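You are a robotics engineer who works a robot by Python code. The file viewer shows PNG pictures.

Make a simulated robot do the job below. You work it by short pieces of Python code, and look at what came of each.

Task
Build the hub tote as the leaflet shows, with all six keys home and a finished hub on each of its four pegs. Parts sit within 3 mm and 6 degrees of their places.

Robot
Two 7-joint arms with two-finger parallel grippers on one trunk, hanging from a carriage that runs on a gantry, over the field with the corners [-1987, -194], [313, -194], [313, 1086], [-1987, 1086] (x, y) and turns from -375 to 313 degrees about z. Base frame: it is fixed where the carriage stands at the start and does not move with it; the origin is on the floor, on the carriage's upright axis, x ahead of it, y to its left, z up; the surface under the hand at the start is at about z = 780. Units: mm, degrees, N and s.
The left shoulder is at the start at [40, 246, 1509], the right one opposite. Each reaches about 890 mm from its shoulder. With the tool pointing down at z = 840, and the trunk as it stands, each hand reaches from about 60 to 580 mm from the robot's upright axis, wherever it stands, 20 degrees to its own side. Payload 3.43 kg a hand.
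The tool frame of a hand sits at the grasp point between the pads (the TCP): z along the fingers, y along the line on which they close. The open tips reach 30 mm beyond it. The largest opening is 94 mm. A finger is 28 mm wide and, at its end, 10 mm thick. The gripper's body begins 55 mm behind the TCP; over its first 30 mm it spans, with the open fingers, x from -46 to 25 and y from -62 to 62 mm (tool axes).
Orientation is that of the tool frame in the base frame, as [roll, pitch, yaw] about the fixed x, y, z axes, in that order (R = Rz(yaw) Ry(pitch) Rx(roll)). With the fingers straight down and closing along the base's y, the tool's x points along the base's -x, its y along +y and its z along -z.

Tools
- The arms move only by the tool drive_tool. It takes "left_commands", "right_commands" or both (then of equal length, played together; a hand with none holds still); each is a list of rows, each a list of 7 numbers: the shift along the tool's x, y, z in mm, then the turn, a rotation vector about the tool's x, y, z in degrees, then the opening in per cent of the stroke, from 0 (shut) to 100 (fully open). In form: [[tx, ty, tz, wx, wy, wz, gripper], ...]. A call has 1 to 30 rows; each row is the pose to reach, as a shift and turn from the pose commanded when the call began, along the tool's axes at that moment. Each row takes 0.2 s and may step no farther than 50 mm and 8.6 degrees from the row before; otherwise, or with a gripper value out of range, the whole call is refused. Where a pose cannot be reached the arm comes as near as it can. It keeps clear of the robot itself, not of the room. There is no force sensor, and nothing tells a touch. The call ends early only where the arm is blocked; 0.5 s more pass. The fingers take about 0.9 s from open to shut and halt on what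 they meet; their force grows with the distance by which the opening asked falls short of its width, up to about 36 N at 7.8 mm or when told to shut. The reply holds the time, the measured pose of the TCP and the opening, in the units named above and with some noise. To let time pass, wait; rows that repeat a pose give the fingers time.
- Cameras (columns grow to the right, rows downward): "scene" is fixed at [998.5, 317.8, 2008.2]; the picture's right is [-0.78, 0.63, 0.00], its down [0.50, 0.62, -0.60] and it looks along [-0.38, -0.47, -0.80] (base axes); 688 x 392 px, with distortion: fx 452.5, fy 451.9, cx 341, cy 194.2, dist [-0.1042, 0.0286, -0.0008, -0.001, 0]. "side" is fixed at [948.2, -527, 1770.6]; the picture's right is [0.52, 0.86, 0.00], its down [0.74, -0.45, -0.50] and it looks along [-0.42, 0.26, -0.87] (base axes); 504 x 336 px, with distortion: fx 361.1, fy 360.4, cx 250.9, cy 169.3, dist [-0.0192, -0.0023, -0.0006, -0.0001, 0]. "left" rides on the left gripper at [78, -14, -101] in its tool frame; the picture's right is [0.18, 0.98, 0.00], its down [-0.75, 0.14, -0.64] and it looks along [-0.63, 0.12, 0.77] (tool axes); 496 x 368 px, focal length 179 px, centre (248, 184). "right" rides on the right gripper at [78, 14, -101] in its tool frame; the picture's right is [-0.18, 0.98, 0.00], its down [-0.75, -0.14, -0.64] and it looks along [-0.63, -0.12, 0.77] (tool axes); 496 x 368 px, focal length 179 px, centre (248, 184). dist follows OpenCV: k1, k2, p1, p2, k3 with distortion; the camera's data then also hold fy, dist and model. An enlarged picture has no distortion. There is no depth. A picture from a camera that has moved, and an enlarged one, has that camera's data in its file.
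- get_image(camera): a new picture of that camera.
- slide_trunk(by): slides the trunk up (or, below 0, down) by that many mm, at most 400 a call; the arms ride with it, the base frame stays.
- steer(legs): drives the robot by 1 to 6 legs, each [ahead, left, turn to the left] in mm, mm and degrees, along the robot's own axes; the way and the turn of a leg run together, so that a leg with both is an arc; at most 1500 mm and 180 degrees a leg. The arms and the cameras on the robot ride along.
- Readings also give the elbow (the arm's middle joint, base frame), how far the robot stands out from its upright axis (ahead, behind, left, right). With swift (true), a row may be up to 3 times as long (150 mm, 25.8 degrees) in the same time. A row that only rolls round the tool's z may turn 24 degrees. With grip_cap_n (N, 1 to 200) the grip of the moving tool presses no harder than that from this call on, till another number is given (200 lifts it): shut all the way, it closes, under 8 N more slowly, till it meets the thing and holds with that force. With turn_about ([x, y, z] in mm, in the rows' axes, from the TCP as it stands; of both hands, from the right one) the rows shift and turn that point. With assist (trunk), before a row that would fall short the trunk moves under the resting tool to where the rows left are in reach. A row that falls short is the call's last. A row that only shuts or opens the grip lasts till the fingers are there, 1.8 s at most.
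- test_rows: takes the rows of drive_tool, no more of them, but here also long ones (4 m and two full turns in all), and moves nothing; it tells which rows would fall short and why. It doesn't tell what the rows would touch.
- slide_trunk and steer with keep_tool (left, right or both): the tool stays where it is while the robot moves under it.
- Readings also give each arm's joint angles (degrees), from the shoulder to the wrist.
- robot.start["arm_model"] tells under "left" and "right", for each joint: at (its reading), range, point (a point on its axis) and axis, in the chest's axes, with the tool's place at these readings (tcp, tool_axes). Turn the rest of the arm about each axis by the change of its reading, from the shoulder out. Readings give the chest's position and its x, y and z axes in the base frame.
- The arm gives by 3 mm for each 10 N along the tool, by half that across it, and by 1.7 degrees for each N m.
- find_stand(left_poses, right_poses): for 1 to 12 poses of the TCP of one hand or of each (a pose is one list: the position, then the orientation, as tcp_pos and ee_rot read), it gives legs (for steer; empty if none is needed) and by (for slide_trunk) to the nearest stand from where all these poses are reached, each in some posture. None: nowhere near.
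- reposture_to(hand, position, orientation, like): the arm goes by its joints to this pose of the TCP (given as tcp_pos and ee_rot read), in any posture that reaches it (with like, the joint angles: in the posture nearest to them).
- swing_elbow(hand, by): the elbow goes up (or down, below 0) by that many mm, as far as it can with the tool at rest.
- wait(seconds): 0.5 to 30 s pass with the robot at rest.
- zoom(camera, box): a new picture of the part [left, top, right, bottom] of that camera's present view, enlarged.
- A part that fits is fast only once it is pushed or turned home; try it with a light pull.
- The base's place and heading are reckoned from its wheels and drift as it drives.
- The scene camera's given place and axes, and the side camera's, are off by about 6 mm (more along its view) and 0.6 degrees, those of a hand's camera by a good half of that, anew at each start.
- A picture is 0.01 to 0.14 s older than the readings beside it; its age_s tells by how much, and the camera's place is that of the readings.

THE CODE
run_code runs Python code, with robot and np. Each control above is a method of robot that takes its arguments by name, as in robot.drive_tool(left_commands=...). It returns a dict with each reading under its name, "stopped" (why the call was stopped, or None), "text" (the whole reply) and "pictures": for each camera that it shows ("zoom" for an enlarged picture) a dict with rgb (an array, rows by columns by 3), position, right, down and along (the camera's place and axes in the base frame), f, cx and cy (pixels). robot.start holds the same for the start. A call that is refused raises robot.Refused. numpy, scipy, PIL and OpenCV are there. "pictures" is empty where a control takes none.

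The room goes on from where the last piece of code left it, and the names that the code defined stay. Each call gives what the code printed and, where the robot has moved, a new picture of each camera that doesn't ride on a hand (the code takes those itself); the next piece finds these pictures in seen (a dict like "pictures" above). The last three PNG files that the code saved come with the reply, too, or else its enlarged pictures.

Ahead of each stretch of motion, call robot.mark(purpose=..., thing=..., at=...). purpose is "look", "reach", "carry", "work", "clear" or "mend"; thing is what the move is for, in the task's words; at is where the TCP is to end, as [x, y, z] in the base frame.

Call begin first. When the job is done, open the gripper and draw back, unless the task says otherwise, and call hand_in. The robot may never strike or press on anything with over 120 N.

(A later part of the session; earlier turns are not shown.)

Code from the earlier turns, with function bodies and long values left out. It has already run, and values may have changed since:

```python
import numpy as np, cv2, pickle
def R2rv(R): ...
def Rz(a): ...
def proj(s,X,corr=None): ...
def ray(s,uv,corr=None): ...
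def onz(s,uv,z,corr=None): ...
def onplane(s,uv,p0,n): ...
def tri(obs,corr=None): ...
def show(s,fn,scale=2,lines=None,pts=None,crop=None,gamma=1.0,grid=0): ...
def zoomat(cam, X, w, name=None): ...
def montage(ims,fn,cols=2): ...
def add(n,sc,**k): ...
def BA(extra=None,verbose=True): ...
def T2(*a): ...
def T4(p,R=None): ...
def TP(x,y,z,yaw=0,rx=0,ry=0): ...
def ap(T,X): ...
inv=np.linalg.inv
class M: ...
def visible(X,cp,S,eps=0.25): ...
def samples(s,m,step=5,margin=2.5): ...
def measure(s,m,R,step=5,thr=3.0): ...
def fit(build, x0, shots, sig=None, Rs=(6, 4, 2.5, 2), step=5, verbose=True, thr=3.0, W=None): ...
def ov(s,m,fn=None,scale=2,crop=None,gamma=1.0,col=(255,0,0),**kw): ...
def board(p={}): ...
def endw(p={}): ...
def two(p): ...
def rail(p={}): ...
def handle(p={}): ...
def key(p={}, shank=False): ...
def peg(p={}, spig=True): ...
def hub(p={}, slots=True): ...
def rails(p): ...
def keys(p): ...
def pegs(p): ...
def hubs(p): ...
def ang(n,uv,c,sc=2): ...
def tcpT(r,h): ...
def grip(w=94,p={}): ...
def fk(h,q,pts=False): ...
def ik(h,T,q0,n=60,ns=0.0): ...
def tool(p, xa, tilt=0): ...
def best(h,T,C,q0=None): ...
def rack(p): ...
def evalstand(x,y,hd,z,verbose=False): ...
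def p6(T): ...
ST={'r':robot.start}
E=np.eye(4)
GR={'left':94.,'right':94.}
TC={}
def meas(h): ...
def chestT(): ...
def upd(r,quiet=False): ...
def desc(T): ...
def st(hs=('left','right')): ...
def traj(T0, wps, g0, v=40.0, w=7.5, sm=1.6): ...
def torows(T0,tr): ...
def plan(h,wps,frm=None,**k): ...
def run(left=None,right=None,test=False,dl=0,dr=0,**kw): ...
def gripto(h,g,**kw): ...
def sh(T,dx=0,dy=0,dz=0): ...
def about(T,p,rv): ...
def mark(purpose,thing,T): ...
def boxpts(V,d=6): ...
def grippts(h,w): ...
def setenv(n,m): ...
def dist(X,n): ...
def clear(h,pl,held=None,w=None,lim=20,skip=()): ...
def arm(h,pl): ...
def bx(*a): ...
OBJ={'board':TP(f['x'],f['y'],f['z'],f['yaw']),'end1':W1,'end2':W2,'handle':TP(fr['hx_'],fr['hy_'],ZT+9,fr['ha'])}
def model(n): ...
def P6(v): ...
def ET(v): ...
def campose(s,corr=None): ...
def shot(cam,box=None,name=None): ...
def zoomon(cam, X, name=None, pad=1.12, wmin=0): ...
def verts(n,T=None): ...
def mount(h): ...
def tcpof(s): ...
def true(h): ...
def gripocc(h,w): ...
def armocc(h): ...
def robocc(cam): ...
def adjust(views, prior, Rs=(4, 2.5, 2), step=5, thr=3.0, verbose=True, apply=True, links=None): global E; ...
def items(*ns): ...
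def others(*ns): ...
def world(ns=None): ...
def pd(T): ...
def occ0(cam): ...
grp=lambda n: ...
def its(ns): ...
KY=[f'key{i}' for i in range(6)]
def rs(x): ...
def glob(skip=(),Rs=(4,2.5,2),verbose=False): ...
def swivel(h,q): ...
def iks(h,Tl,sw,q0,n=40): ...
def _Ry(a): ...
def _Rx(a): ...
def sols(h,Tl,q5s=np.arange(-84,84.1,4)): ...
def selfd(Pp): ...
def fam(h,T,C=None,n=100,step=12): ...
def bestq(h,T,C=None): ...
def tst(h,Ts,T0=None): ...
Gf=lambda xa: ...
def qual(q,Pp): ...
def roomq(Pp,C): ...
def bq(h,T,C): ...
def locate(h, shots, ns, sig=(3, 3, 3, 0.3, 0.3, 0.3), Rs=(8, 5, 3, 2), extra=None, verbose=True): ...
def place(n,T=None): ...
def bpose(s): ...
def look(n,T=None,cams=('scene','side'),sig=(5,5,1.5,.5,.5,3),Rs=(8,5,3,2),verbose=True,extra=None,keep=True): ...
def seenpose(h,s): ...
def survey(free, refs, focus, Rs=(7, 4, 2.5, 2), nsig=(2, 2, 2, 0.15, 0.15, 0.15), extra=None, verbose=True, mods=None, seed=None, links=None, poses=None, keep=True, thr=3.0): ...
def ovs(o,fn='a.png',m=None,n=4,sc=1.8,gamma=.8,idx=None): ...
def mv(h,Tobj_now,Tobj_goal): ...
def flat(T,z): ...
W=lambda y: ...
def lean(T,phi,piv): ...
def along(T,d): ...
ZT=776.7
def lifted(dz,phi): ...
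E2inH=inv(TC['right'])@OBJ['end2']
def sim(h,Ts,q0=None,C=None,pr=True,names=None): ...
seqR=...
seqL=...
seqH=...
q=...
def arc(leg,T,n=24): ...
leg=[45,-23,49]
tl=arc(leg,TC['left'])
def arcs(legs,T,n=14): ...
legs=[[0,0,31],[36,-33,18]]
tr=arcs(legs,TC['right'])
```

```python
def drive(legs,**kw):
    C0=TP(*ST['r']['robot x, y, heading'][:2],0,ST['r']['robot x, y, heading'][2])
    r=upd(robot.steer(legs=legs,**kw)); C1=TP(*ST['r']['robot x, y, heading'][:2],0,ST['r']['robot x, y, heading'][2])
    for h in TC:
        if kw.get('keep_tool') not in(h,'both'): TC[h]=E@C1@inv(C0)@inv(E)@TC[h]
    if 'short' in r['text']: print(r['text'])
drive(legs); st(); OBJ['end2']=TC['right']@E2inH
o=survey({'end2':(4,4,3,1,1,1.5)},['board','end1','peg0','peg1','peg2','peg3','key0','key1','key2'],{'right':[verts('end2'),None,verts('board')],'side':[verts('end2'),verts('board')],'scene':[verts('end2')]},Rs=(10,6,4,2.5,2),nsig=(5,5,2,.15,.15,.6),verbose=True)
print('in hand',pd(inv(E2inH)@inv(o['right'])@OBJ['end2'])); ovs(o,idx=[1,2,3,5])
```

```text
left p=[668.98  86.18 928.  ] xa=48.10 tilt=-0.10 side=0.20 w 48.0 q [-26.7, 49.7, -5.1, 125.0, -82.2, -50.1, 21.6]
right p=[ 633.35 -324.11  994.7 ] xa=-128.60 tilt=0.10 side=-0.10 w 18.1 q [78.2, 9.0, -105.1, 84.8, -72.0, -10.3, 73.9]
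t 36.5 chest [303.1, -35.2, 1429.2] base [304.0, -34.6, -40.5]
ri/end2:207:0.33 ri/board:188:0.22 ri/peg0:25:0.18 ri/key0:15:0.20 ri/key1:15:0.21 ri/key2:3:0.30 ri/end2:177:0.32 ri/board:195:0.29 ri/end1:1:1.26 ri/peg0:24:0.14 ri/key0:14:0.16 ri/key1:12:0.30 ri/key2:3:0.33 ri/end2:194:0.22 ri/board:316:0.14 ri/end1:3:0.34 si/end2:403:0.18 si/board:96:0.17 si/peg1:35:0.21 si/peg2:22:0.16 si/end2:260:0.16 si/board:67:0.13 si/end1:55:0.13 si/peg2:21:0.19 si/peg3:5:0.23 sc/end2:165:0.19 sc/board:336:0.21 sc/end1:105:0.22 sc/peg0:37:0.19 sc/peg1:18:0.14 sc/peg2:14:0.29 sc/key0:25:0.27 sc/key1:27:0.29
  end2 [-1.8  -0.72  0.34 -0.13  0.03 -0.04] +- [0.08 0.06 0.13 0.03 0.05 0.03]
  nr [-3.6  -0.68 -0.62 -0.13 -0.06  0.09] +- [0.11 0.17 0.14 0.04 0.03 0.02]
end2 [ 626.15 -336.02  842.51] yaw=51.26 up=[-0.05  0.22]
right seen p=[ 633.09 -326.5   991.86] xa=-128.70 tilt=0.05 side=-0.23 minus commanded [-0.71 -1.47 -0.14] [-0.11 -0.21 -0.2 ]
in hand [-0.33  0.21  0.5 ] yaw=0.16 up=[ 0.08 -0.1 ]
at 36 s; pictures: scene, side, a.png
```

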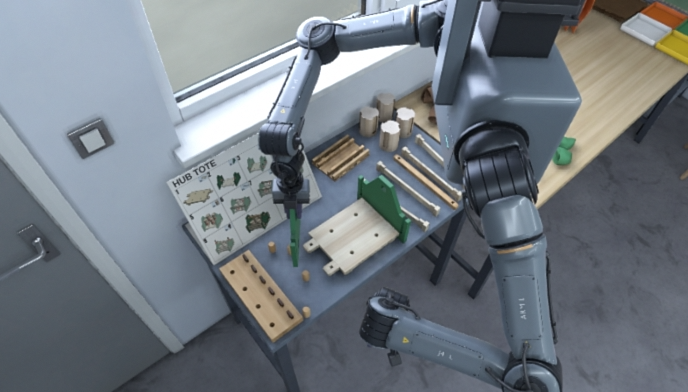

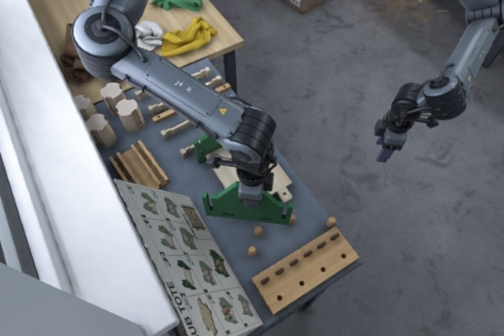

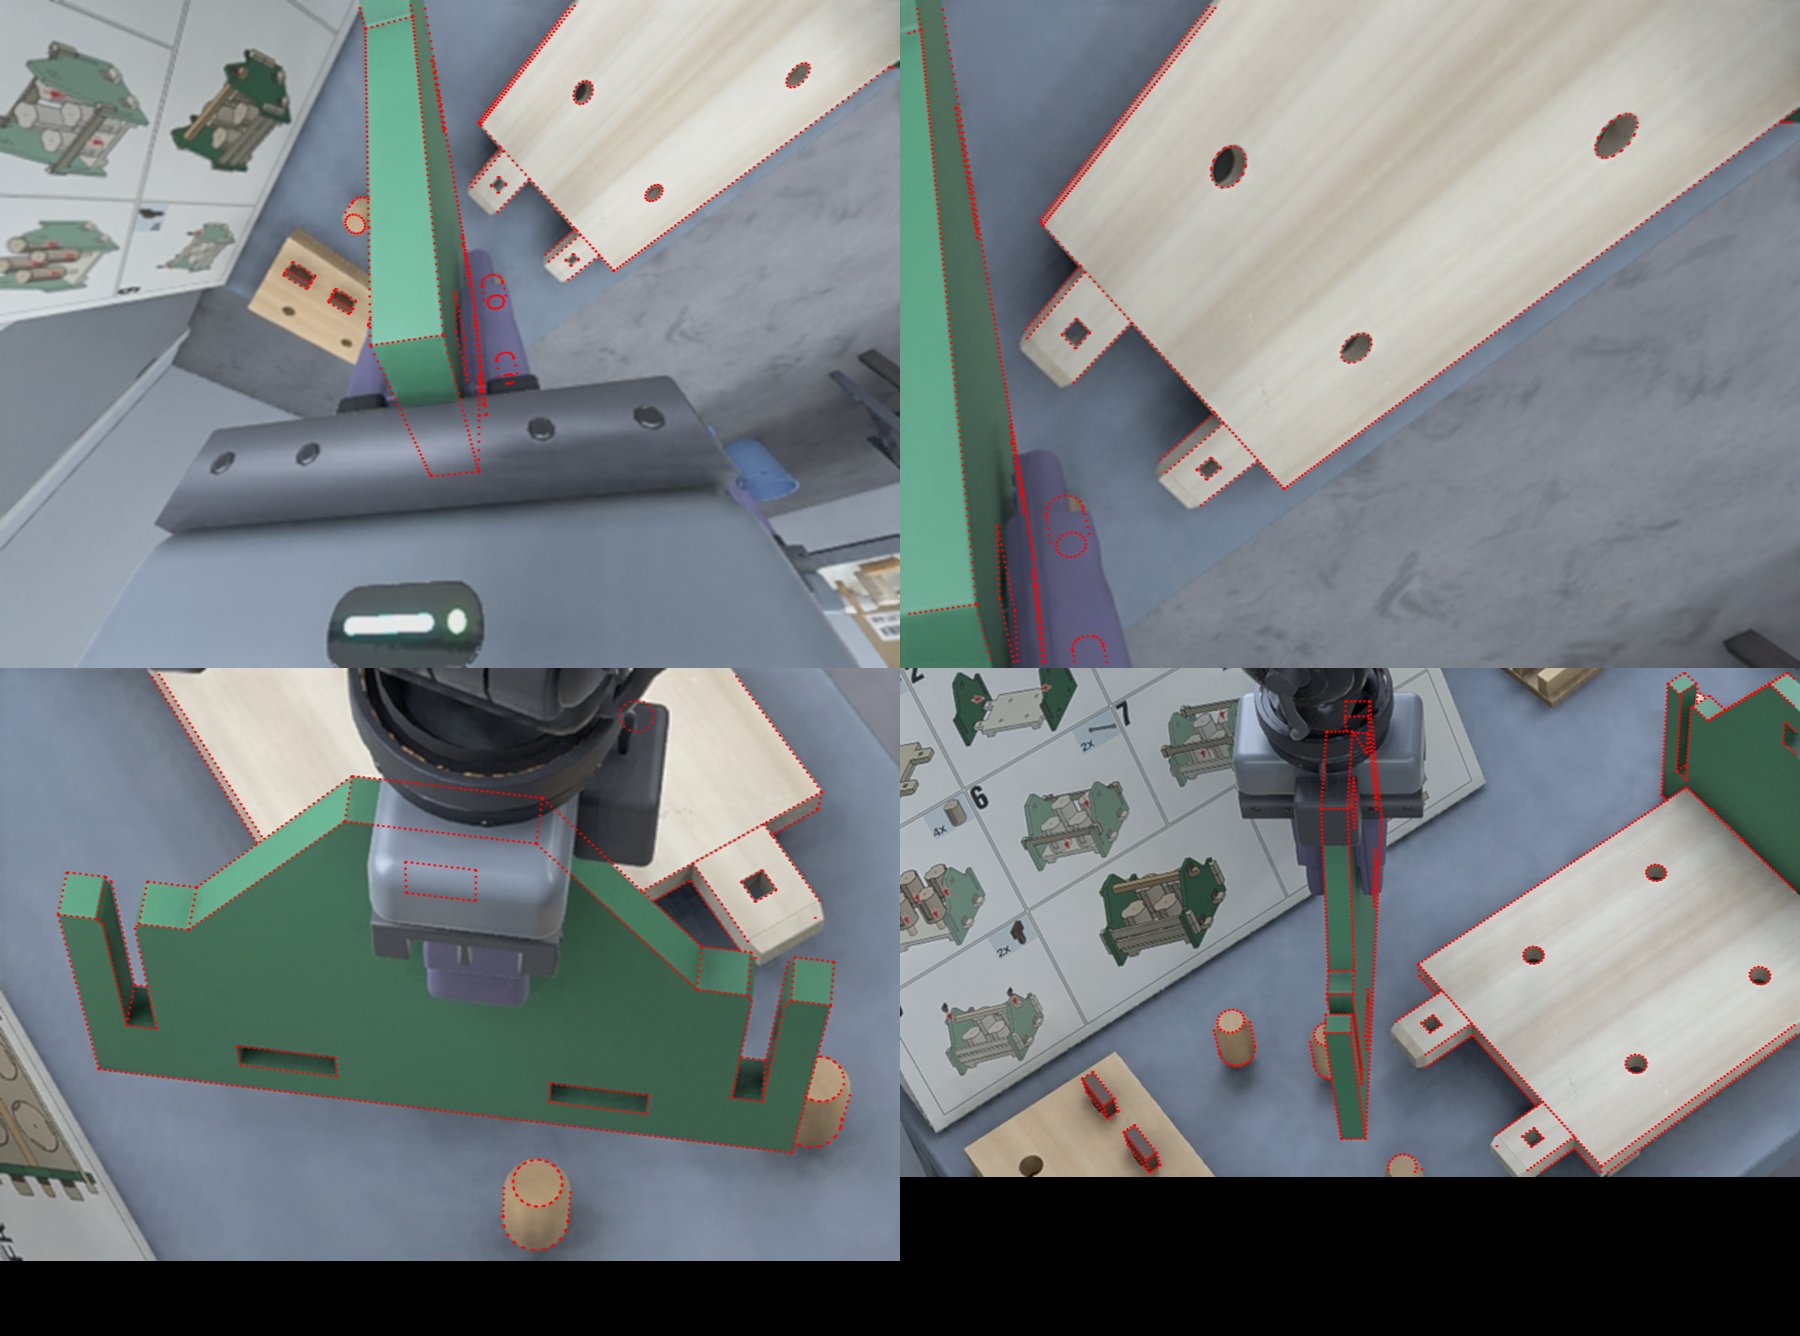

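```python
TC['right']=o['right']; E2inH=inv(TC['right'])@OBJ['end2']
o=survey({'board':(2,2,1,.3,.3,1),'end1':(2,2,1,1,1,1)},['peg0','peg1','peg2','rail0','rail1'],{'right':[verts('board')],'side':[verts('end1')],'scene':[verts('board'),verts('end1')]},verbose=False,nsig=(5,5,2,.15,.15,.6))
Bf=flat(OBJ['board'],810.8)
W=lambda y,z=777.3:flat(Bf@TP(0,y,0,180),z)
Tg=W(161.5,832)@inv(E2inH)
pr=plan('right',[(Tg,{'v':25,'w':7})]); clear('right',pr,w=18,held=endw().tf(E2inH),skip=['end2'],lim=30)
run(right=pr); OBJ['end2']=TC['right']@E2inH
Ev=verts('end2'); Bv=verts('board')
o=survey({'end2':(3,3,2,1,1,1),'board':(1,1,.5,.2,.2,.5)},['end1','peg0','peg1','peg2','peg3'],{'right':[Ev,Bv],'side':[Ev],'scene':[Ev,Bv]},nsig=(4,4,2,.15,.15,.4),verbose=False)
print('end in board',pd(inv(OBJ['board'])@OBJ['end2'])); ovs(o)
```

```text
board [ 477.11 -244.64  811.17] yaw=-90.48 up=[0.03 0.05]
end1 [ 359.46 -244.31  776.63] yaw=89.45 up=[-0.03 -0.08]
right seen p=[ 633.62 -325.72  991.65] xa=-128.65 tilt=-0.08 side=-0.20 minus commanded [ 0.53  0.78 -0.21] [-0.08  0.11  0.05]
right 8 rows; near: {'held-peg1': (12.9, 7), 'held-peg2': (13.0, 3), 'held-board': (21.9, 6)}
end2 [ 639.7  -247.01  831.76] yaw=89.47 up=[-0.16 -0.16]
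board [ 476.93 -244.85  810.85] yaw=-90.52 up=[0.06 0.01]
right seen p=[ 639.39 -235.92  980.91] xa=-90.49 tilt=0.23 side=-0.18 minus commanded [ 0.78 -1.35 -0.46] [ 0.04 -0.12 -0.05]
end in board [  0.71 162.76  21.09] yaw=179.99 up=[ 0.17 -0.21]
at 38 s; pictures: scene, side, a.png
```

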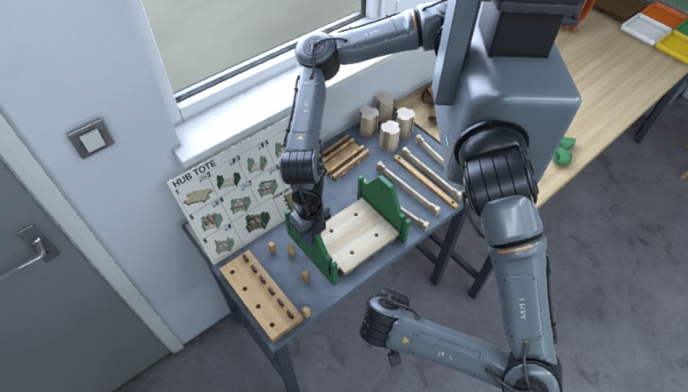

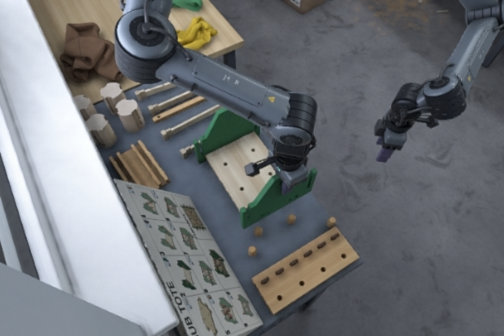

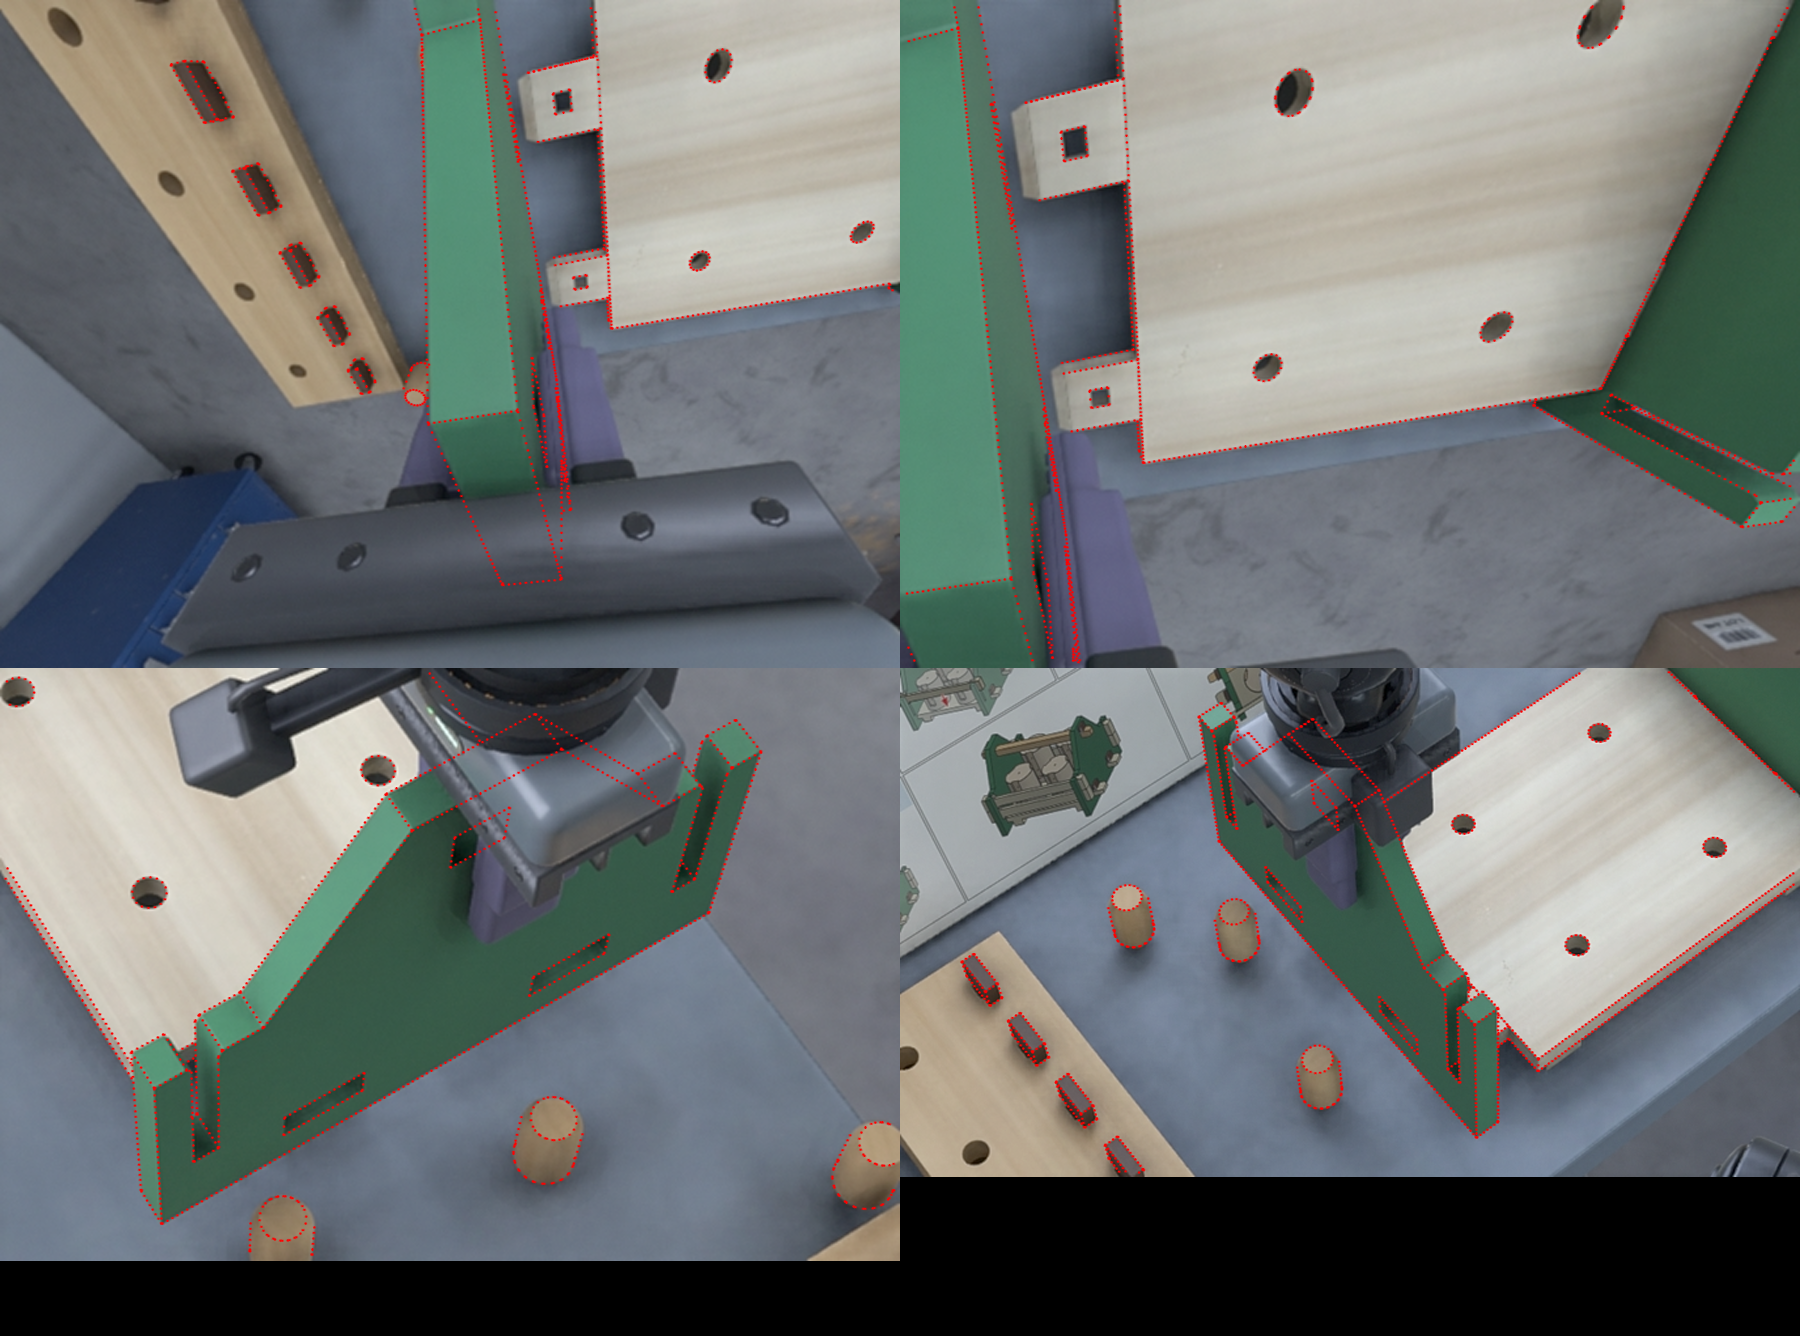

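```python
E2inH=inv(TC['right'])@OBJ['end2']; Bf=flat(OBJ['board'],810.8)
Tg=W(161.5,777.5)@inv(E2inH)
pr=plan('right',[(sh(Tg,0,0,46),{'v':10}),(sh(Tg,0,0,8),{'v':15}),(Tg,{'v':8})])
mark('carry','second end onto the tenons',Tg)
run(right=pr); OBJ['end2']=TC['right']@E2inH
Ev=verts('end2'); Bv=verts('board')
o=survey({'end2':(3,3,2,1,1,1),'board':(1,1,.5,.2,.2,.5)},['end1','peg0','peg1','peg2','peg3'],{'right':[Ev,Bv],'side':[Ev],'scene':[Ev,Bv]},nsig=(4,4,2,.15,.15,.4),verbose=False)
print('end in board',pd(inv(OBJ['board'])@OBJ['end2'])); ovs(o)
```

```text
end2 [ 638.06 -246.16  777.37] yaw=89.39 up=[0.12 0.08]
board [ 476.88 -244.86  810.79] yaw=-90.51 up=[0.08 0.03]
right seen p=[ 638.5  -234.31  926.14] xa=-90.55 tilt=-0.08 side=0.10 minus commanded [ 0.76 -0.86 -0.94] [-0.11  0.01 -0.12]
end in board [ -0.17 161.23 -33.19] yaw=179.90 up=[-0.04  0.04]
at 40 s; pictures: scene, side, a.png
```

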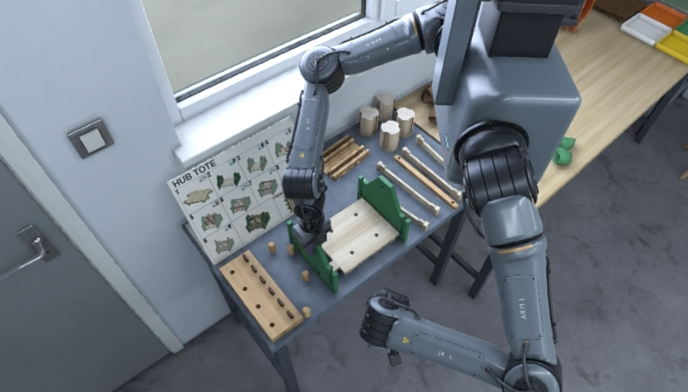

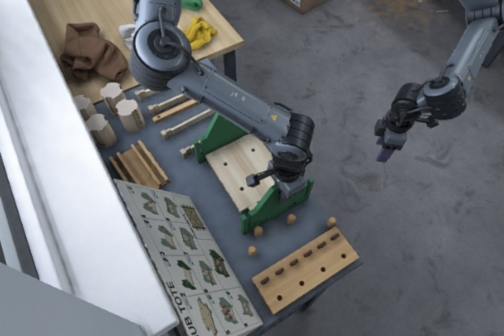

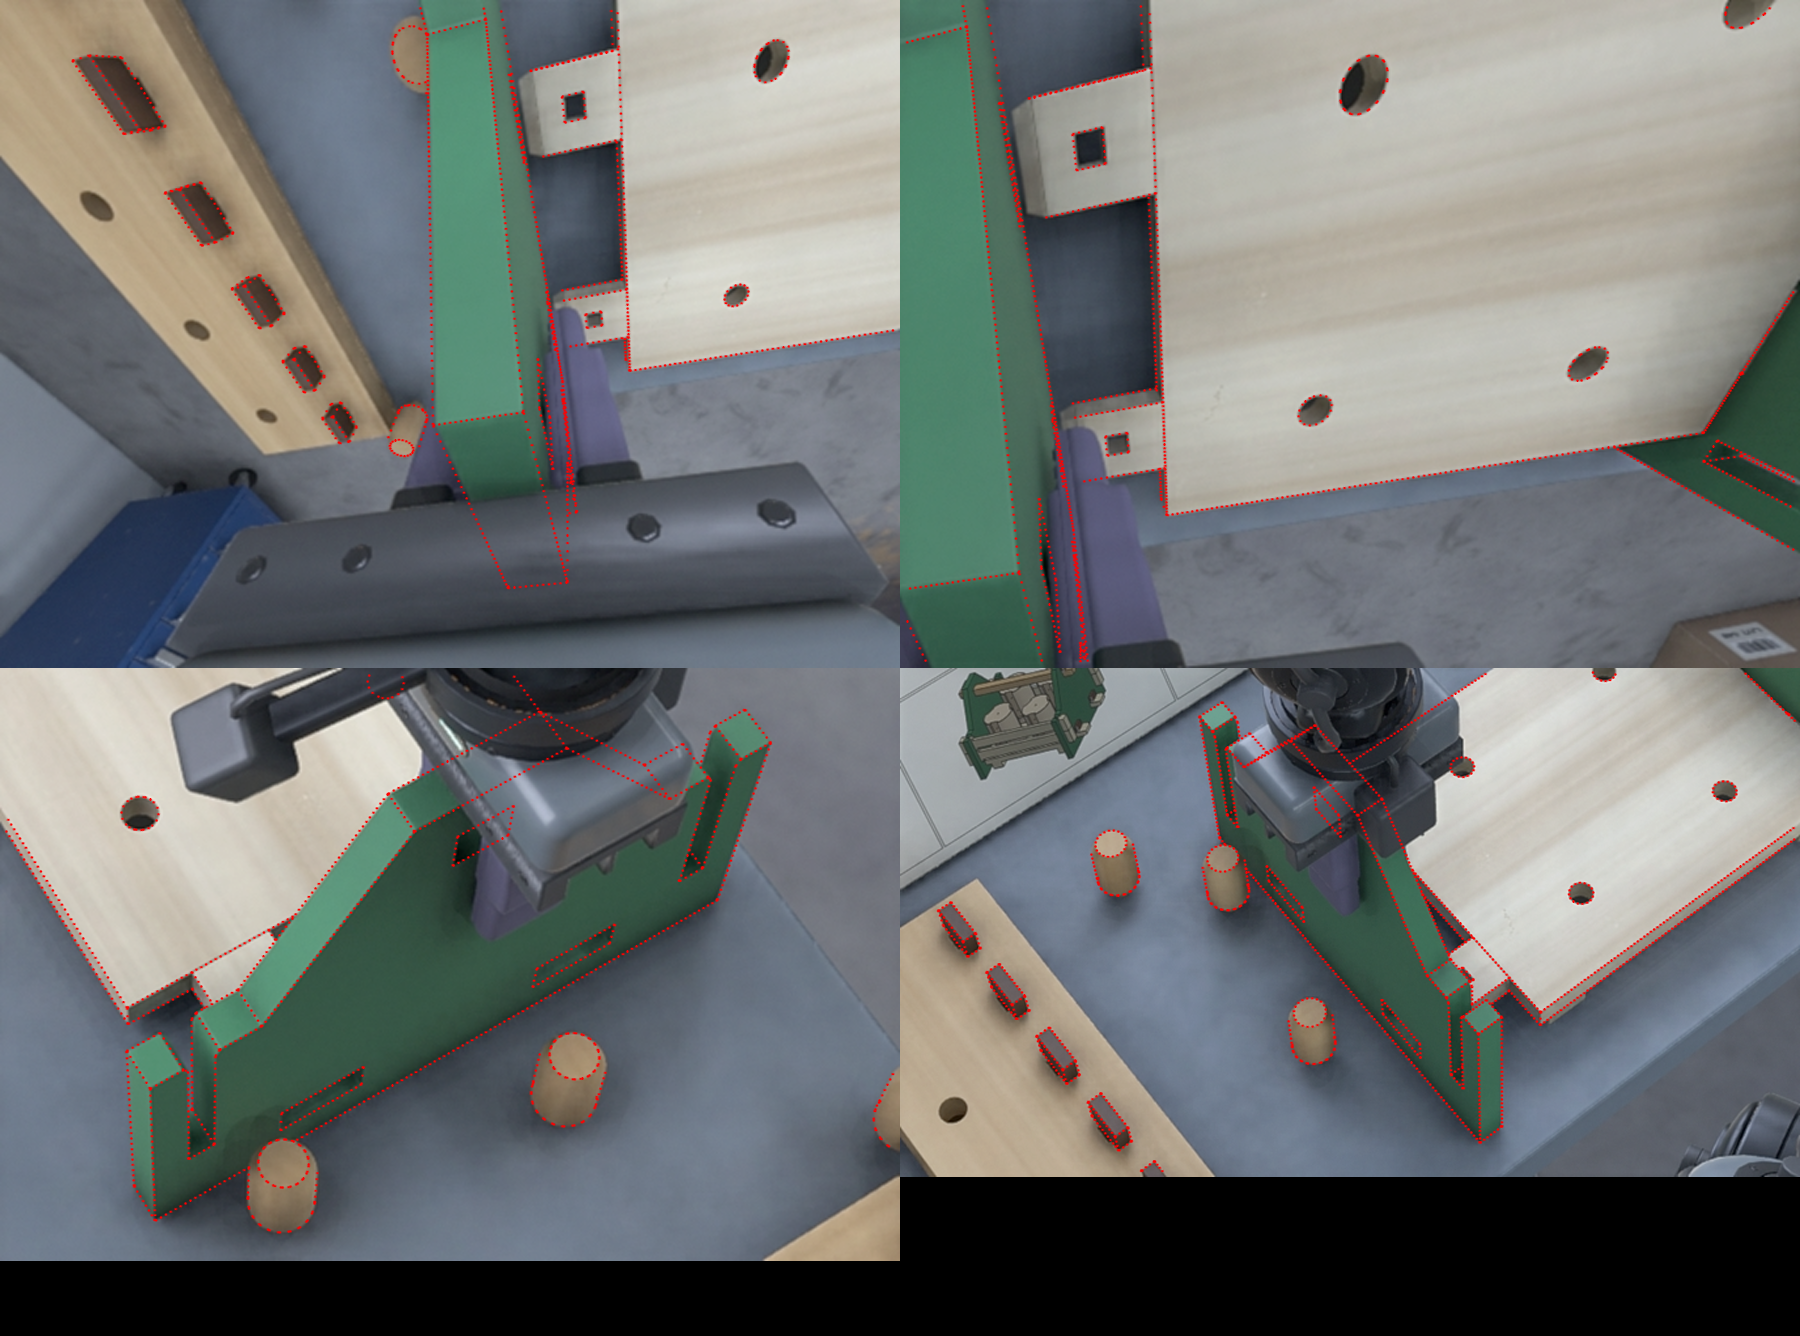

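```python
E2inH=inv(TC['right'])@OBJ['end2']; Bf=flat(OBJ['board'],810.8)
T2_=W(145,777.2)@inv(E2inH); T3=W(115.5,777.2)@inv(E2inH)
mark('work','push the second end home on its tenons',T3)
run(right=plan('right',[(T2_,{'v':6}),(T3,{'v':7})])); OBJ['end2']=W(117.2,777.2); st(['right'])
Ev=verts('end2'); Bv=verts('board')
o=survey({'end2':(3,3,2,1,1,1),'board':(2,2,.5,.2,.2,.5),'end1':(2,2,.5,.5,.5,.5)},['peg0','peg1','peg2','peg3','rail0'],{'right':[Ev,Bv],'side':[Ev,verts('end1')],'scene':[Ev,Bv,verts('end1')]},nsig=(4,4,2,.15,.15,.4),verbose=False)
for n in('end1','end2'): print(n,'in board',pd(inv(OBJ['board'])@OBJ[n]))
ovs(o,idx=[0,1,2,5])
```

```text
right p=[ 592.46 -233.61  928.8 ] xa=-90.40 tilt=0.10 side=-0.10 w 18.1 q [73.6, 0.5, -115.1, 88.1, -64.1, -15.7, 47.6]
t 42.1 chest [303.2, -35.3, 1429.1] base [304.1, -34.8, -40.4]
end2 [ 593.71 -245.09  777.16] yaw=89.49 up=[-0.15  0.01]
board [ 476.53 -244.77  810.69] yaw=-90.47 up=[0.01 0.03]
end1 [ 359.29 -244.38  776.61] yaw=89.50 up=[ 0.   -0.04]
right seen p=[ 593.39 -233.11  926.64] xa=-90.37 tilt=-0.13 side=-0.21 minus commanded [ 1.66  0.27 -0.29] [-0.23 -0.19 -0.05]
end1 in board [   0.55 -117.23  -34.1 ] yaw=179.97 up=[ 0.06 -0.01]
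end2 in board [ -0.66 117.18 -33.5 ] yaw=179.96 up=[ 0.02 -0.16]
at 42 s; pictures: scene, side, a.png
```

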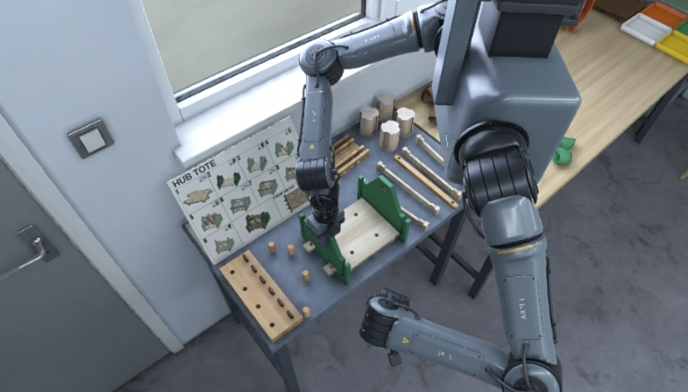

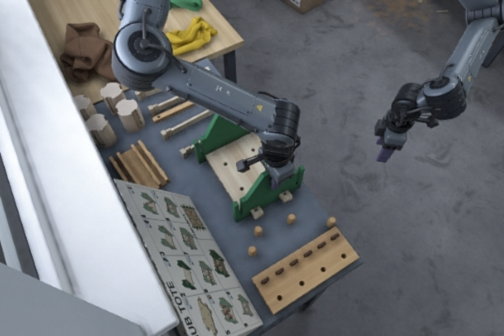

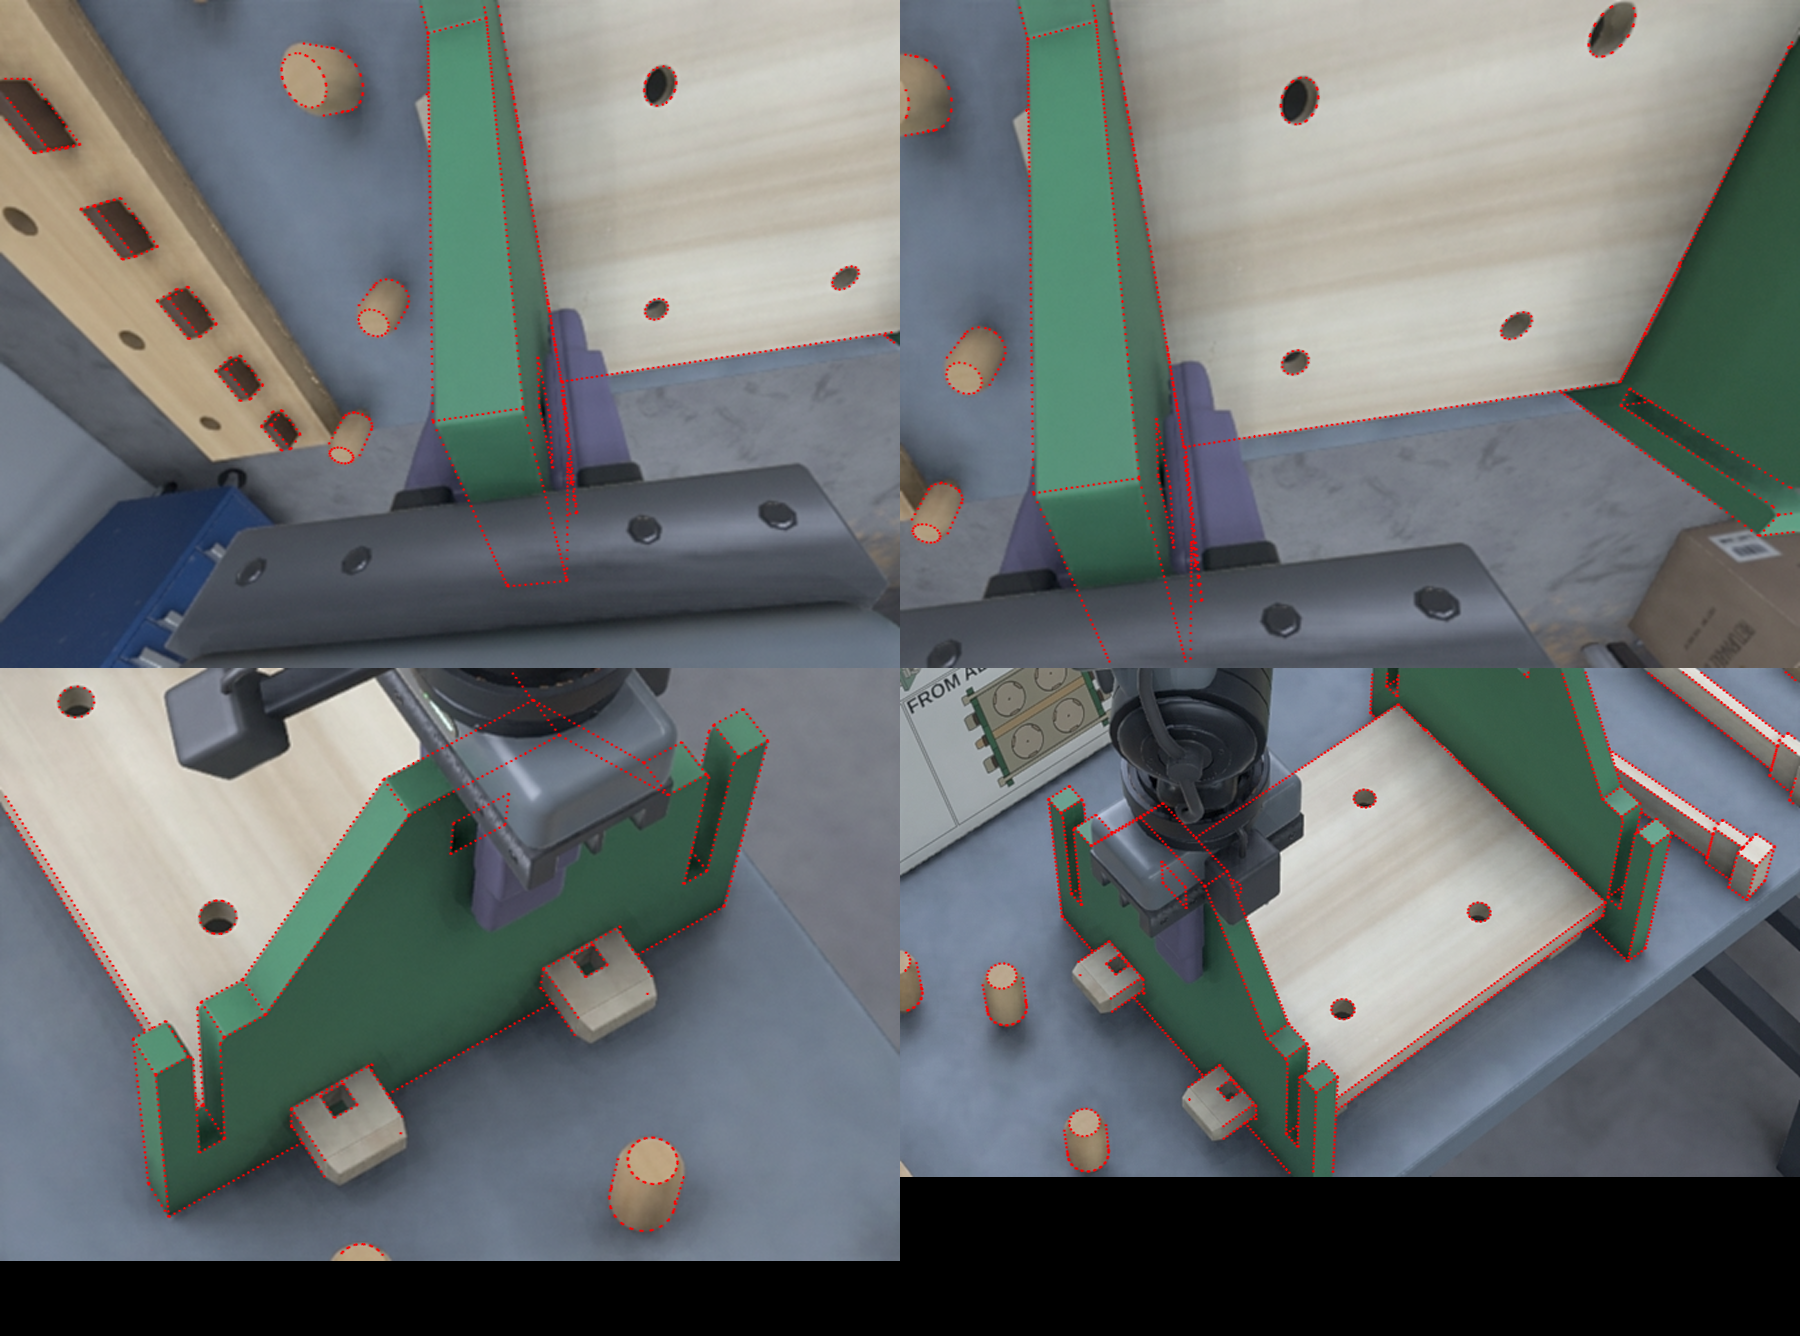

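```python
TH=21.5
def keygrasp(K,xa,th=TH,uc=-3.8,zc=-4.5):
    T=tool([0,0,0],xa,th); u=Rz(xa)[:,0]; c=K[:3,3]+u*uc+[0,0,zc]
    T[:3,3]=c-T[:3,:3]@[-13.75,0,30]; return T
def yaw(T): return np.degrees(np.arctan2(T[1,0],T[0,0]))
TC['right']=sh(o['right'],-0.8,0,0); Tr=TC['right']
GkL=keygrasp(OBJ['key5'],0); GkR=keygrasp(OBJ['key0'],180); print(desc(GkL),desc(GkR))
GR['right']=44
pr=plan('right',[(sh(Tr,0,0,95),{'v':34}),(tool([700,-330,1015],222,10),{'g':35}),sh(GkR,0,0,110),(sh(GkR,0,0,62),{'v':28})])
pl=plan('left',[(tool([800,-40,935],15,15),{'g':35}),(sh(GkL,0,0,62),{'v':30})])
clear('right',pr,lim=30); clear('left',pl,lim=30); run(pl,pr,test=True); GR['right']=0
qL,_,_=sim('left',[T for T,g in pl[1]][2::3]+[pl[1][-1][0]]); qR,_,_=sim('right',[T for T,g in pr[1]][2::4]+[pr[1][-1][0]])
C2=sh(chestT(),0,0,-35); Bf=OBJ['board']
KH=lambda sx,sy:Bf@TP(sx*50,sy*129.45,15.6,90*sy)
print(pd(KH(1,1)),pd(KH(-1,-1)))
GpL=lambda sx:keygrasp(KH(sx,1),yaw(KH(sx,1))); GpR=lambda sx:keygrasp(KH(sx,-1),yaw(KH(sx,-1)))
sim('left',[GkL,sh(GkL,0,0,40),sh(GpL(-1),0,0,40),GpL(-1),sh(GpL(-1),30,0,50),keygrasp(OBJ['key4'],0),sh(GpL(1),0,0,40),GpL(1)],q0=qL,C=C2)
for h,T in(('left',GpL(-1)),('left',GpL(1)),('right',GpR(1)),('right',GpR(-1))): clear(h,(T,[(T,24)]),lim=30)
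clear('left',(GkL,[(GkL,35)])); clear('right',(GkR,[(GkR,35)]))
```

```text
p=[ 809.75 -151.49  837.02] xa=0.00 tilt=21.50 side=-0.00 p=[ 769.05 -381.82  837.02] xa=180.00 tilt=21.50 side=-0.00
right 19 rows; near: {'finger-end2': (7.4, 3), 'body-end2': (9.8, 0)}
left 11 rows; near: {}
test 19 rows: every row is in reach
   0 [ -3  56 -22 114 -82 -35  11] minqual 1 self 205 elbow [ 684  324 1227] 
   1 [ 30  52 -48  92 -82 -18 -10] minqual 1 self 197 elbow [ 758  236 1245] 
   2 [ 47  38 -64  68 -82 -11 -24] minqual 1 self 172 elbow [ 778  129 1243] 
   3 [ 51  31 -68  56 -82  -8 -32] minqual 1 self 158 elbow [ 776   80 1246] 
   0 [  80    2 -110   97  -71  -12   54] minqual 12 self 112 elbow [ 437 -452 1360] 
   1 [  80    7 -104   89  -70   -8   64] minqual 13 self 121 elbow [ 420 -473 1363] 
   2 [ 76   8 -99  74 -65  -8  76] minqual 15 self 122 elbow [ 413 -474 1345] 
   3 [ 69   7 -96  63 -53 -16  89] minqual 21 self 117 elbow [ 407 -461 1304] 
   4 [ 62   2 -98  48 -43 -16  89] minqual 24 self 103 elbow [ 415 -425 1268] 
   5 [ 62   2 -98  48 -43 -16  89] minqual 24 self 103 elbow [ 415 -425 1268] 
[ 605.57 -295.82  826.28] yaw=-0.47 up=[0.01 0.03] [ 347.5  -193.71  826.29] yaw=179.53 up=[0.01 0.03]
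   0 [ 51  28 -70  49 -79  -8 -36] minqual 3 self 152 elbow [ 768   66 1203] 
   1 [ 54  33 -73  60 -81  -4 -28] minqual 2 self 162 elbow [ 785   85 1224] 
   2 [ 45  28 -73  88 -80 -17   0] minqual 3 self 152 elbow [ 753   82 1180] 
   3 [ 43  26 -75  81 -75 -17  -6] minqual 5 self 147 elbow [ 742   77 1168] 
   4 [ 47  29 -72  86 -82 -14  -2] minqual 2 self 155 elbow [ 762   83 1190] 
   5 [ 56  18 -79  37 -77  -1 -37] minqual 2 self 135 elbow [ 757    6 1216] 
   6 [ 52  12 -74  65 -80 -15  -5] minqual 3 self 119 elbow [ 724  -19 1191] 
   7 [ 50   9 -76  57 -75 -14 -11] minqual 5 self 112 elbow [ 709  -27 1182] 
left 1 rows; near: {'finger-board': (2.7, 0), 'finger-end2': (2.2, 0), 'finger-peg2': (28.7, 0), 'body-end2': (4.0, 0)}
left 1 rows; near: {'finger-board': (2.7, 0), 'finger-end2': (2.3, 0), 'finger-peg1': (15.9, 0), 'body-end2': (4.1, 0)}
right 1 rows; near: {'finger-board': (2.7, 0), 'finger-end1': (2.1, 0), 'finger-rail0': (13.2, 0), 'body-end1': (3.6, 0)}
right 1 rows; near: {'finger-board': (2.7, 0), 'finger-end1': (2.1, 0), 'finger-rail0': (24.8, 0), 'body-end1': (3.7, 0)}
left 1 rows; near: {'finger-holder': (1.3, 0), 'finger-key4': (6.7, 0), 'finger-key5': (5.7, 0)}
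right 1 rows; near: {'finger-holder': (1.3, 0), 'finger-key0': (5.7, 0), 'finger-key1': (6.8, 0)}
at 42 s; pictures: scene, side
```

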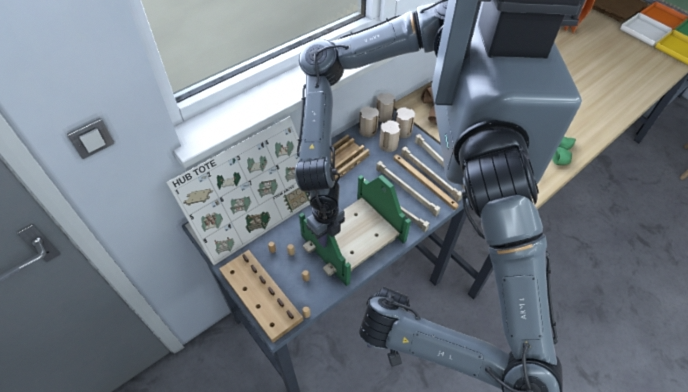

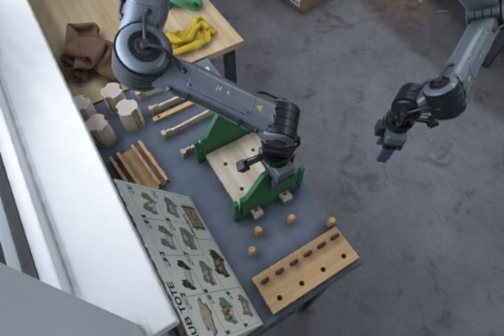

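```python
mark('clear','second end',sh(Tr,0,0,105)); gripto('right',44)
pr=plan('right',[(sh(Tr,0,0,108),{'v':36}),(tool([700,-330,1020],222,10),{'g':35}),sh(GkR,0,0,110),(sh(GkR,0,0,62),{'v':28})])
pl=plan('left',[(tool([800,-40,935],15,15),{'g':35}),(sh(GkL,0,0,62),{'v':30})])
clear('right',pr,lim=30)
mark('reach','keys for the tenons',GkR)
run(pl,pr,dl=7)
def slide(dz,**kw):
    upd(robot.slide_trunk(by=dz,**kw))
    for h in TC:
        if kw.get('keep_tool') not in(h,'both'): TC[h]=sh(TC[h],0,0,dz)
slide(-35); st()
def holder(p={}):
    d={**dict(a=52.5,b=141,z=0,t=20,ox=27.5,r=7),**p}; m=M(); m.box(-d['a'],d['a'],-d['b'],d['b'],-d['t'],0)
    for y in(-105,-35,35,105): m.circ([d['ox'],y,0],d['r'],16)
    return m
kp=lambda n:ap(OBJ[n],[[x,y,z] for x in(-25,25) for y in(-35,35) for z in(-16,0)])
o=survey({},KY+['peg3','peg0','peg1','peg2'],{'left':[kp('key5'),None],'right':[kp('key0'),None]},nsig=(4,4,3,.15,.15,.4),Rs=(14,8,4,2.5,2),extra=bx(765,871,-407,-124,ZT,802.5).occ())
ovs(o)
```

```text
right 19 rows; near: {'finger-end2': (8.5, 3), 'body-end2': (10.2, 0)}
left p=[ 804.26 -152.63  864.4 ] xa=-0.30 tilt=21.50 side=-0.00 w 34.9 q [54.6, 31.9, -77.4, 59.4, -78.2, -2.2, -27.8]
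right p=[ 767.85 -379.13  864.9 ] xa=-179.97 tilt=21.40 side=0.09 w 35.0 q [64.0, 1.7, -101.3, 49.7, -42.3, -13.9, 92.2]
t 48.8 chest [303.2, -35.3, 1395.5] base [304.1, -34.8, -40.4]
le/key4:14:0.82 le/key5:54:0.43 le/peg3:15:1.28 le/key0:18:0.65 le/key1:18:0.40 le/key2:20:1.08 le/key3:18:1.39 le/key4:13:0.77 le/key5:18:0.56 le/peg3:12:1.10 le/peg0:31:0.19 le/peg1:28:0.55 ri/key0:49:0.21 ri/key1:19:0.87 ri/key0:24:0.35 ri/key1:18:0.21 ri/key2:23:0.23 ri/key3:27:0.38 ri/key4:32:0.27 ri/peg0:25:0.07
  nl [ 4.55  1.14 -4.95  0.2  -0.21 -1.31] +- [0.32 0.41 0.36 0.13 0.09 0.07]
  nr [-3.34 -0.3   0.18 -0.    0.03  0.09] +- [0.25 0.39 0.23 0.13 0.08 0.06]
left seen p=[ 808.23 -155.32  869.3 ] xa=0.14 tilt=21.62 side=-1.13 minus commanded [-1.52 -3.83  5.29] [1.22 0.12 0.14]
right seen p=[ 767.85 -381.24  862.75] xa=-179.85 tilt=21.40 side=0.13 minus commanded [-1.2   0.57 -1.27] [0.14 0.1  0.15]
at 49 s; pictures: scene, side, a.png
```

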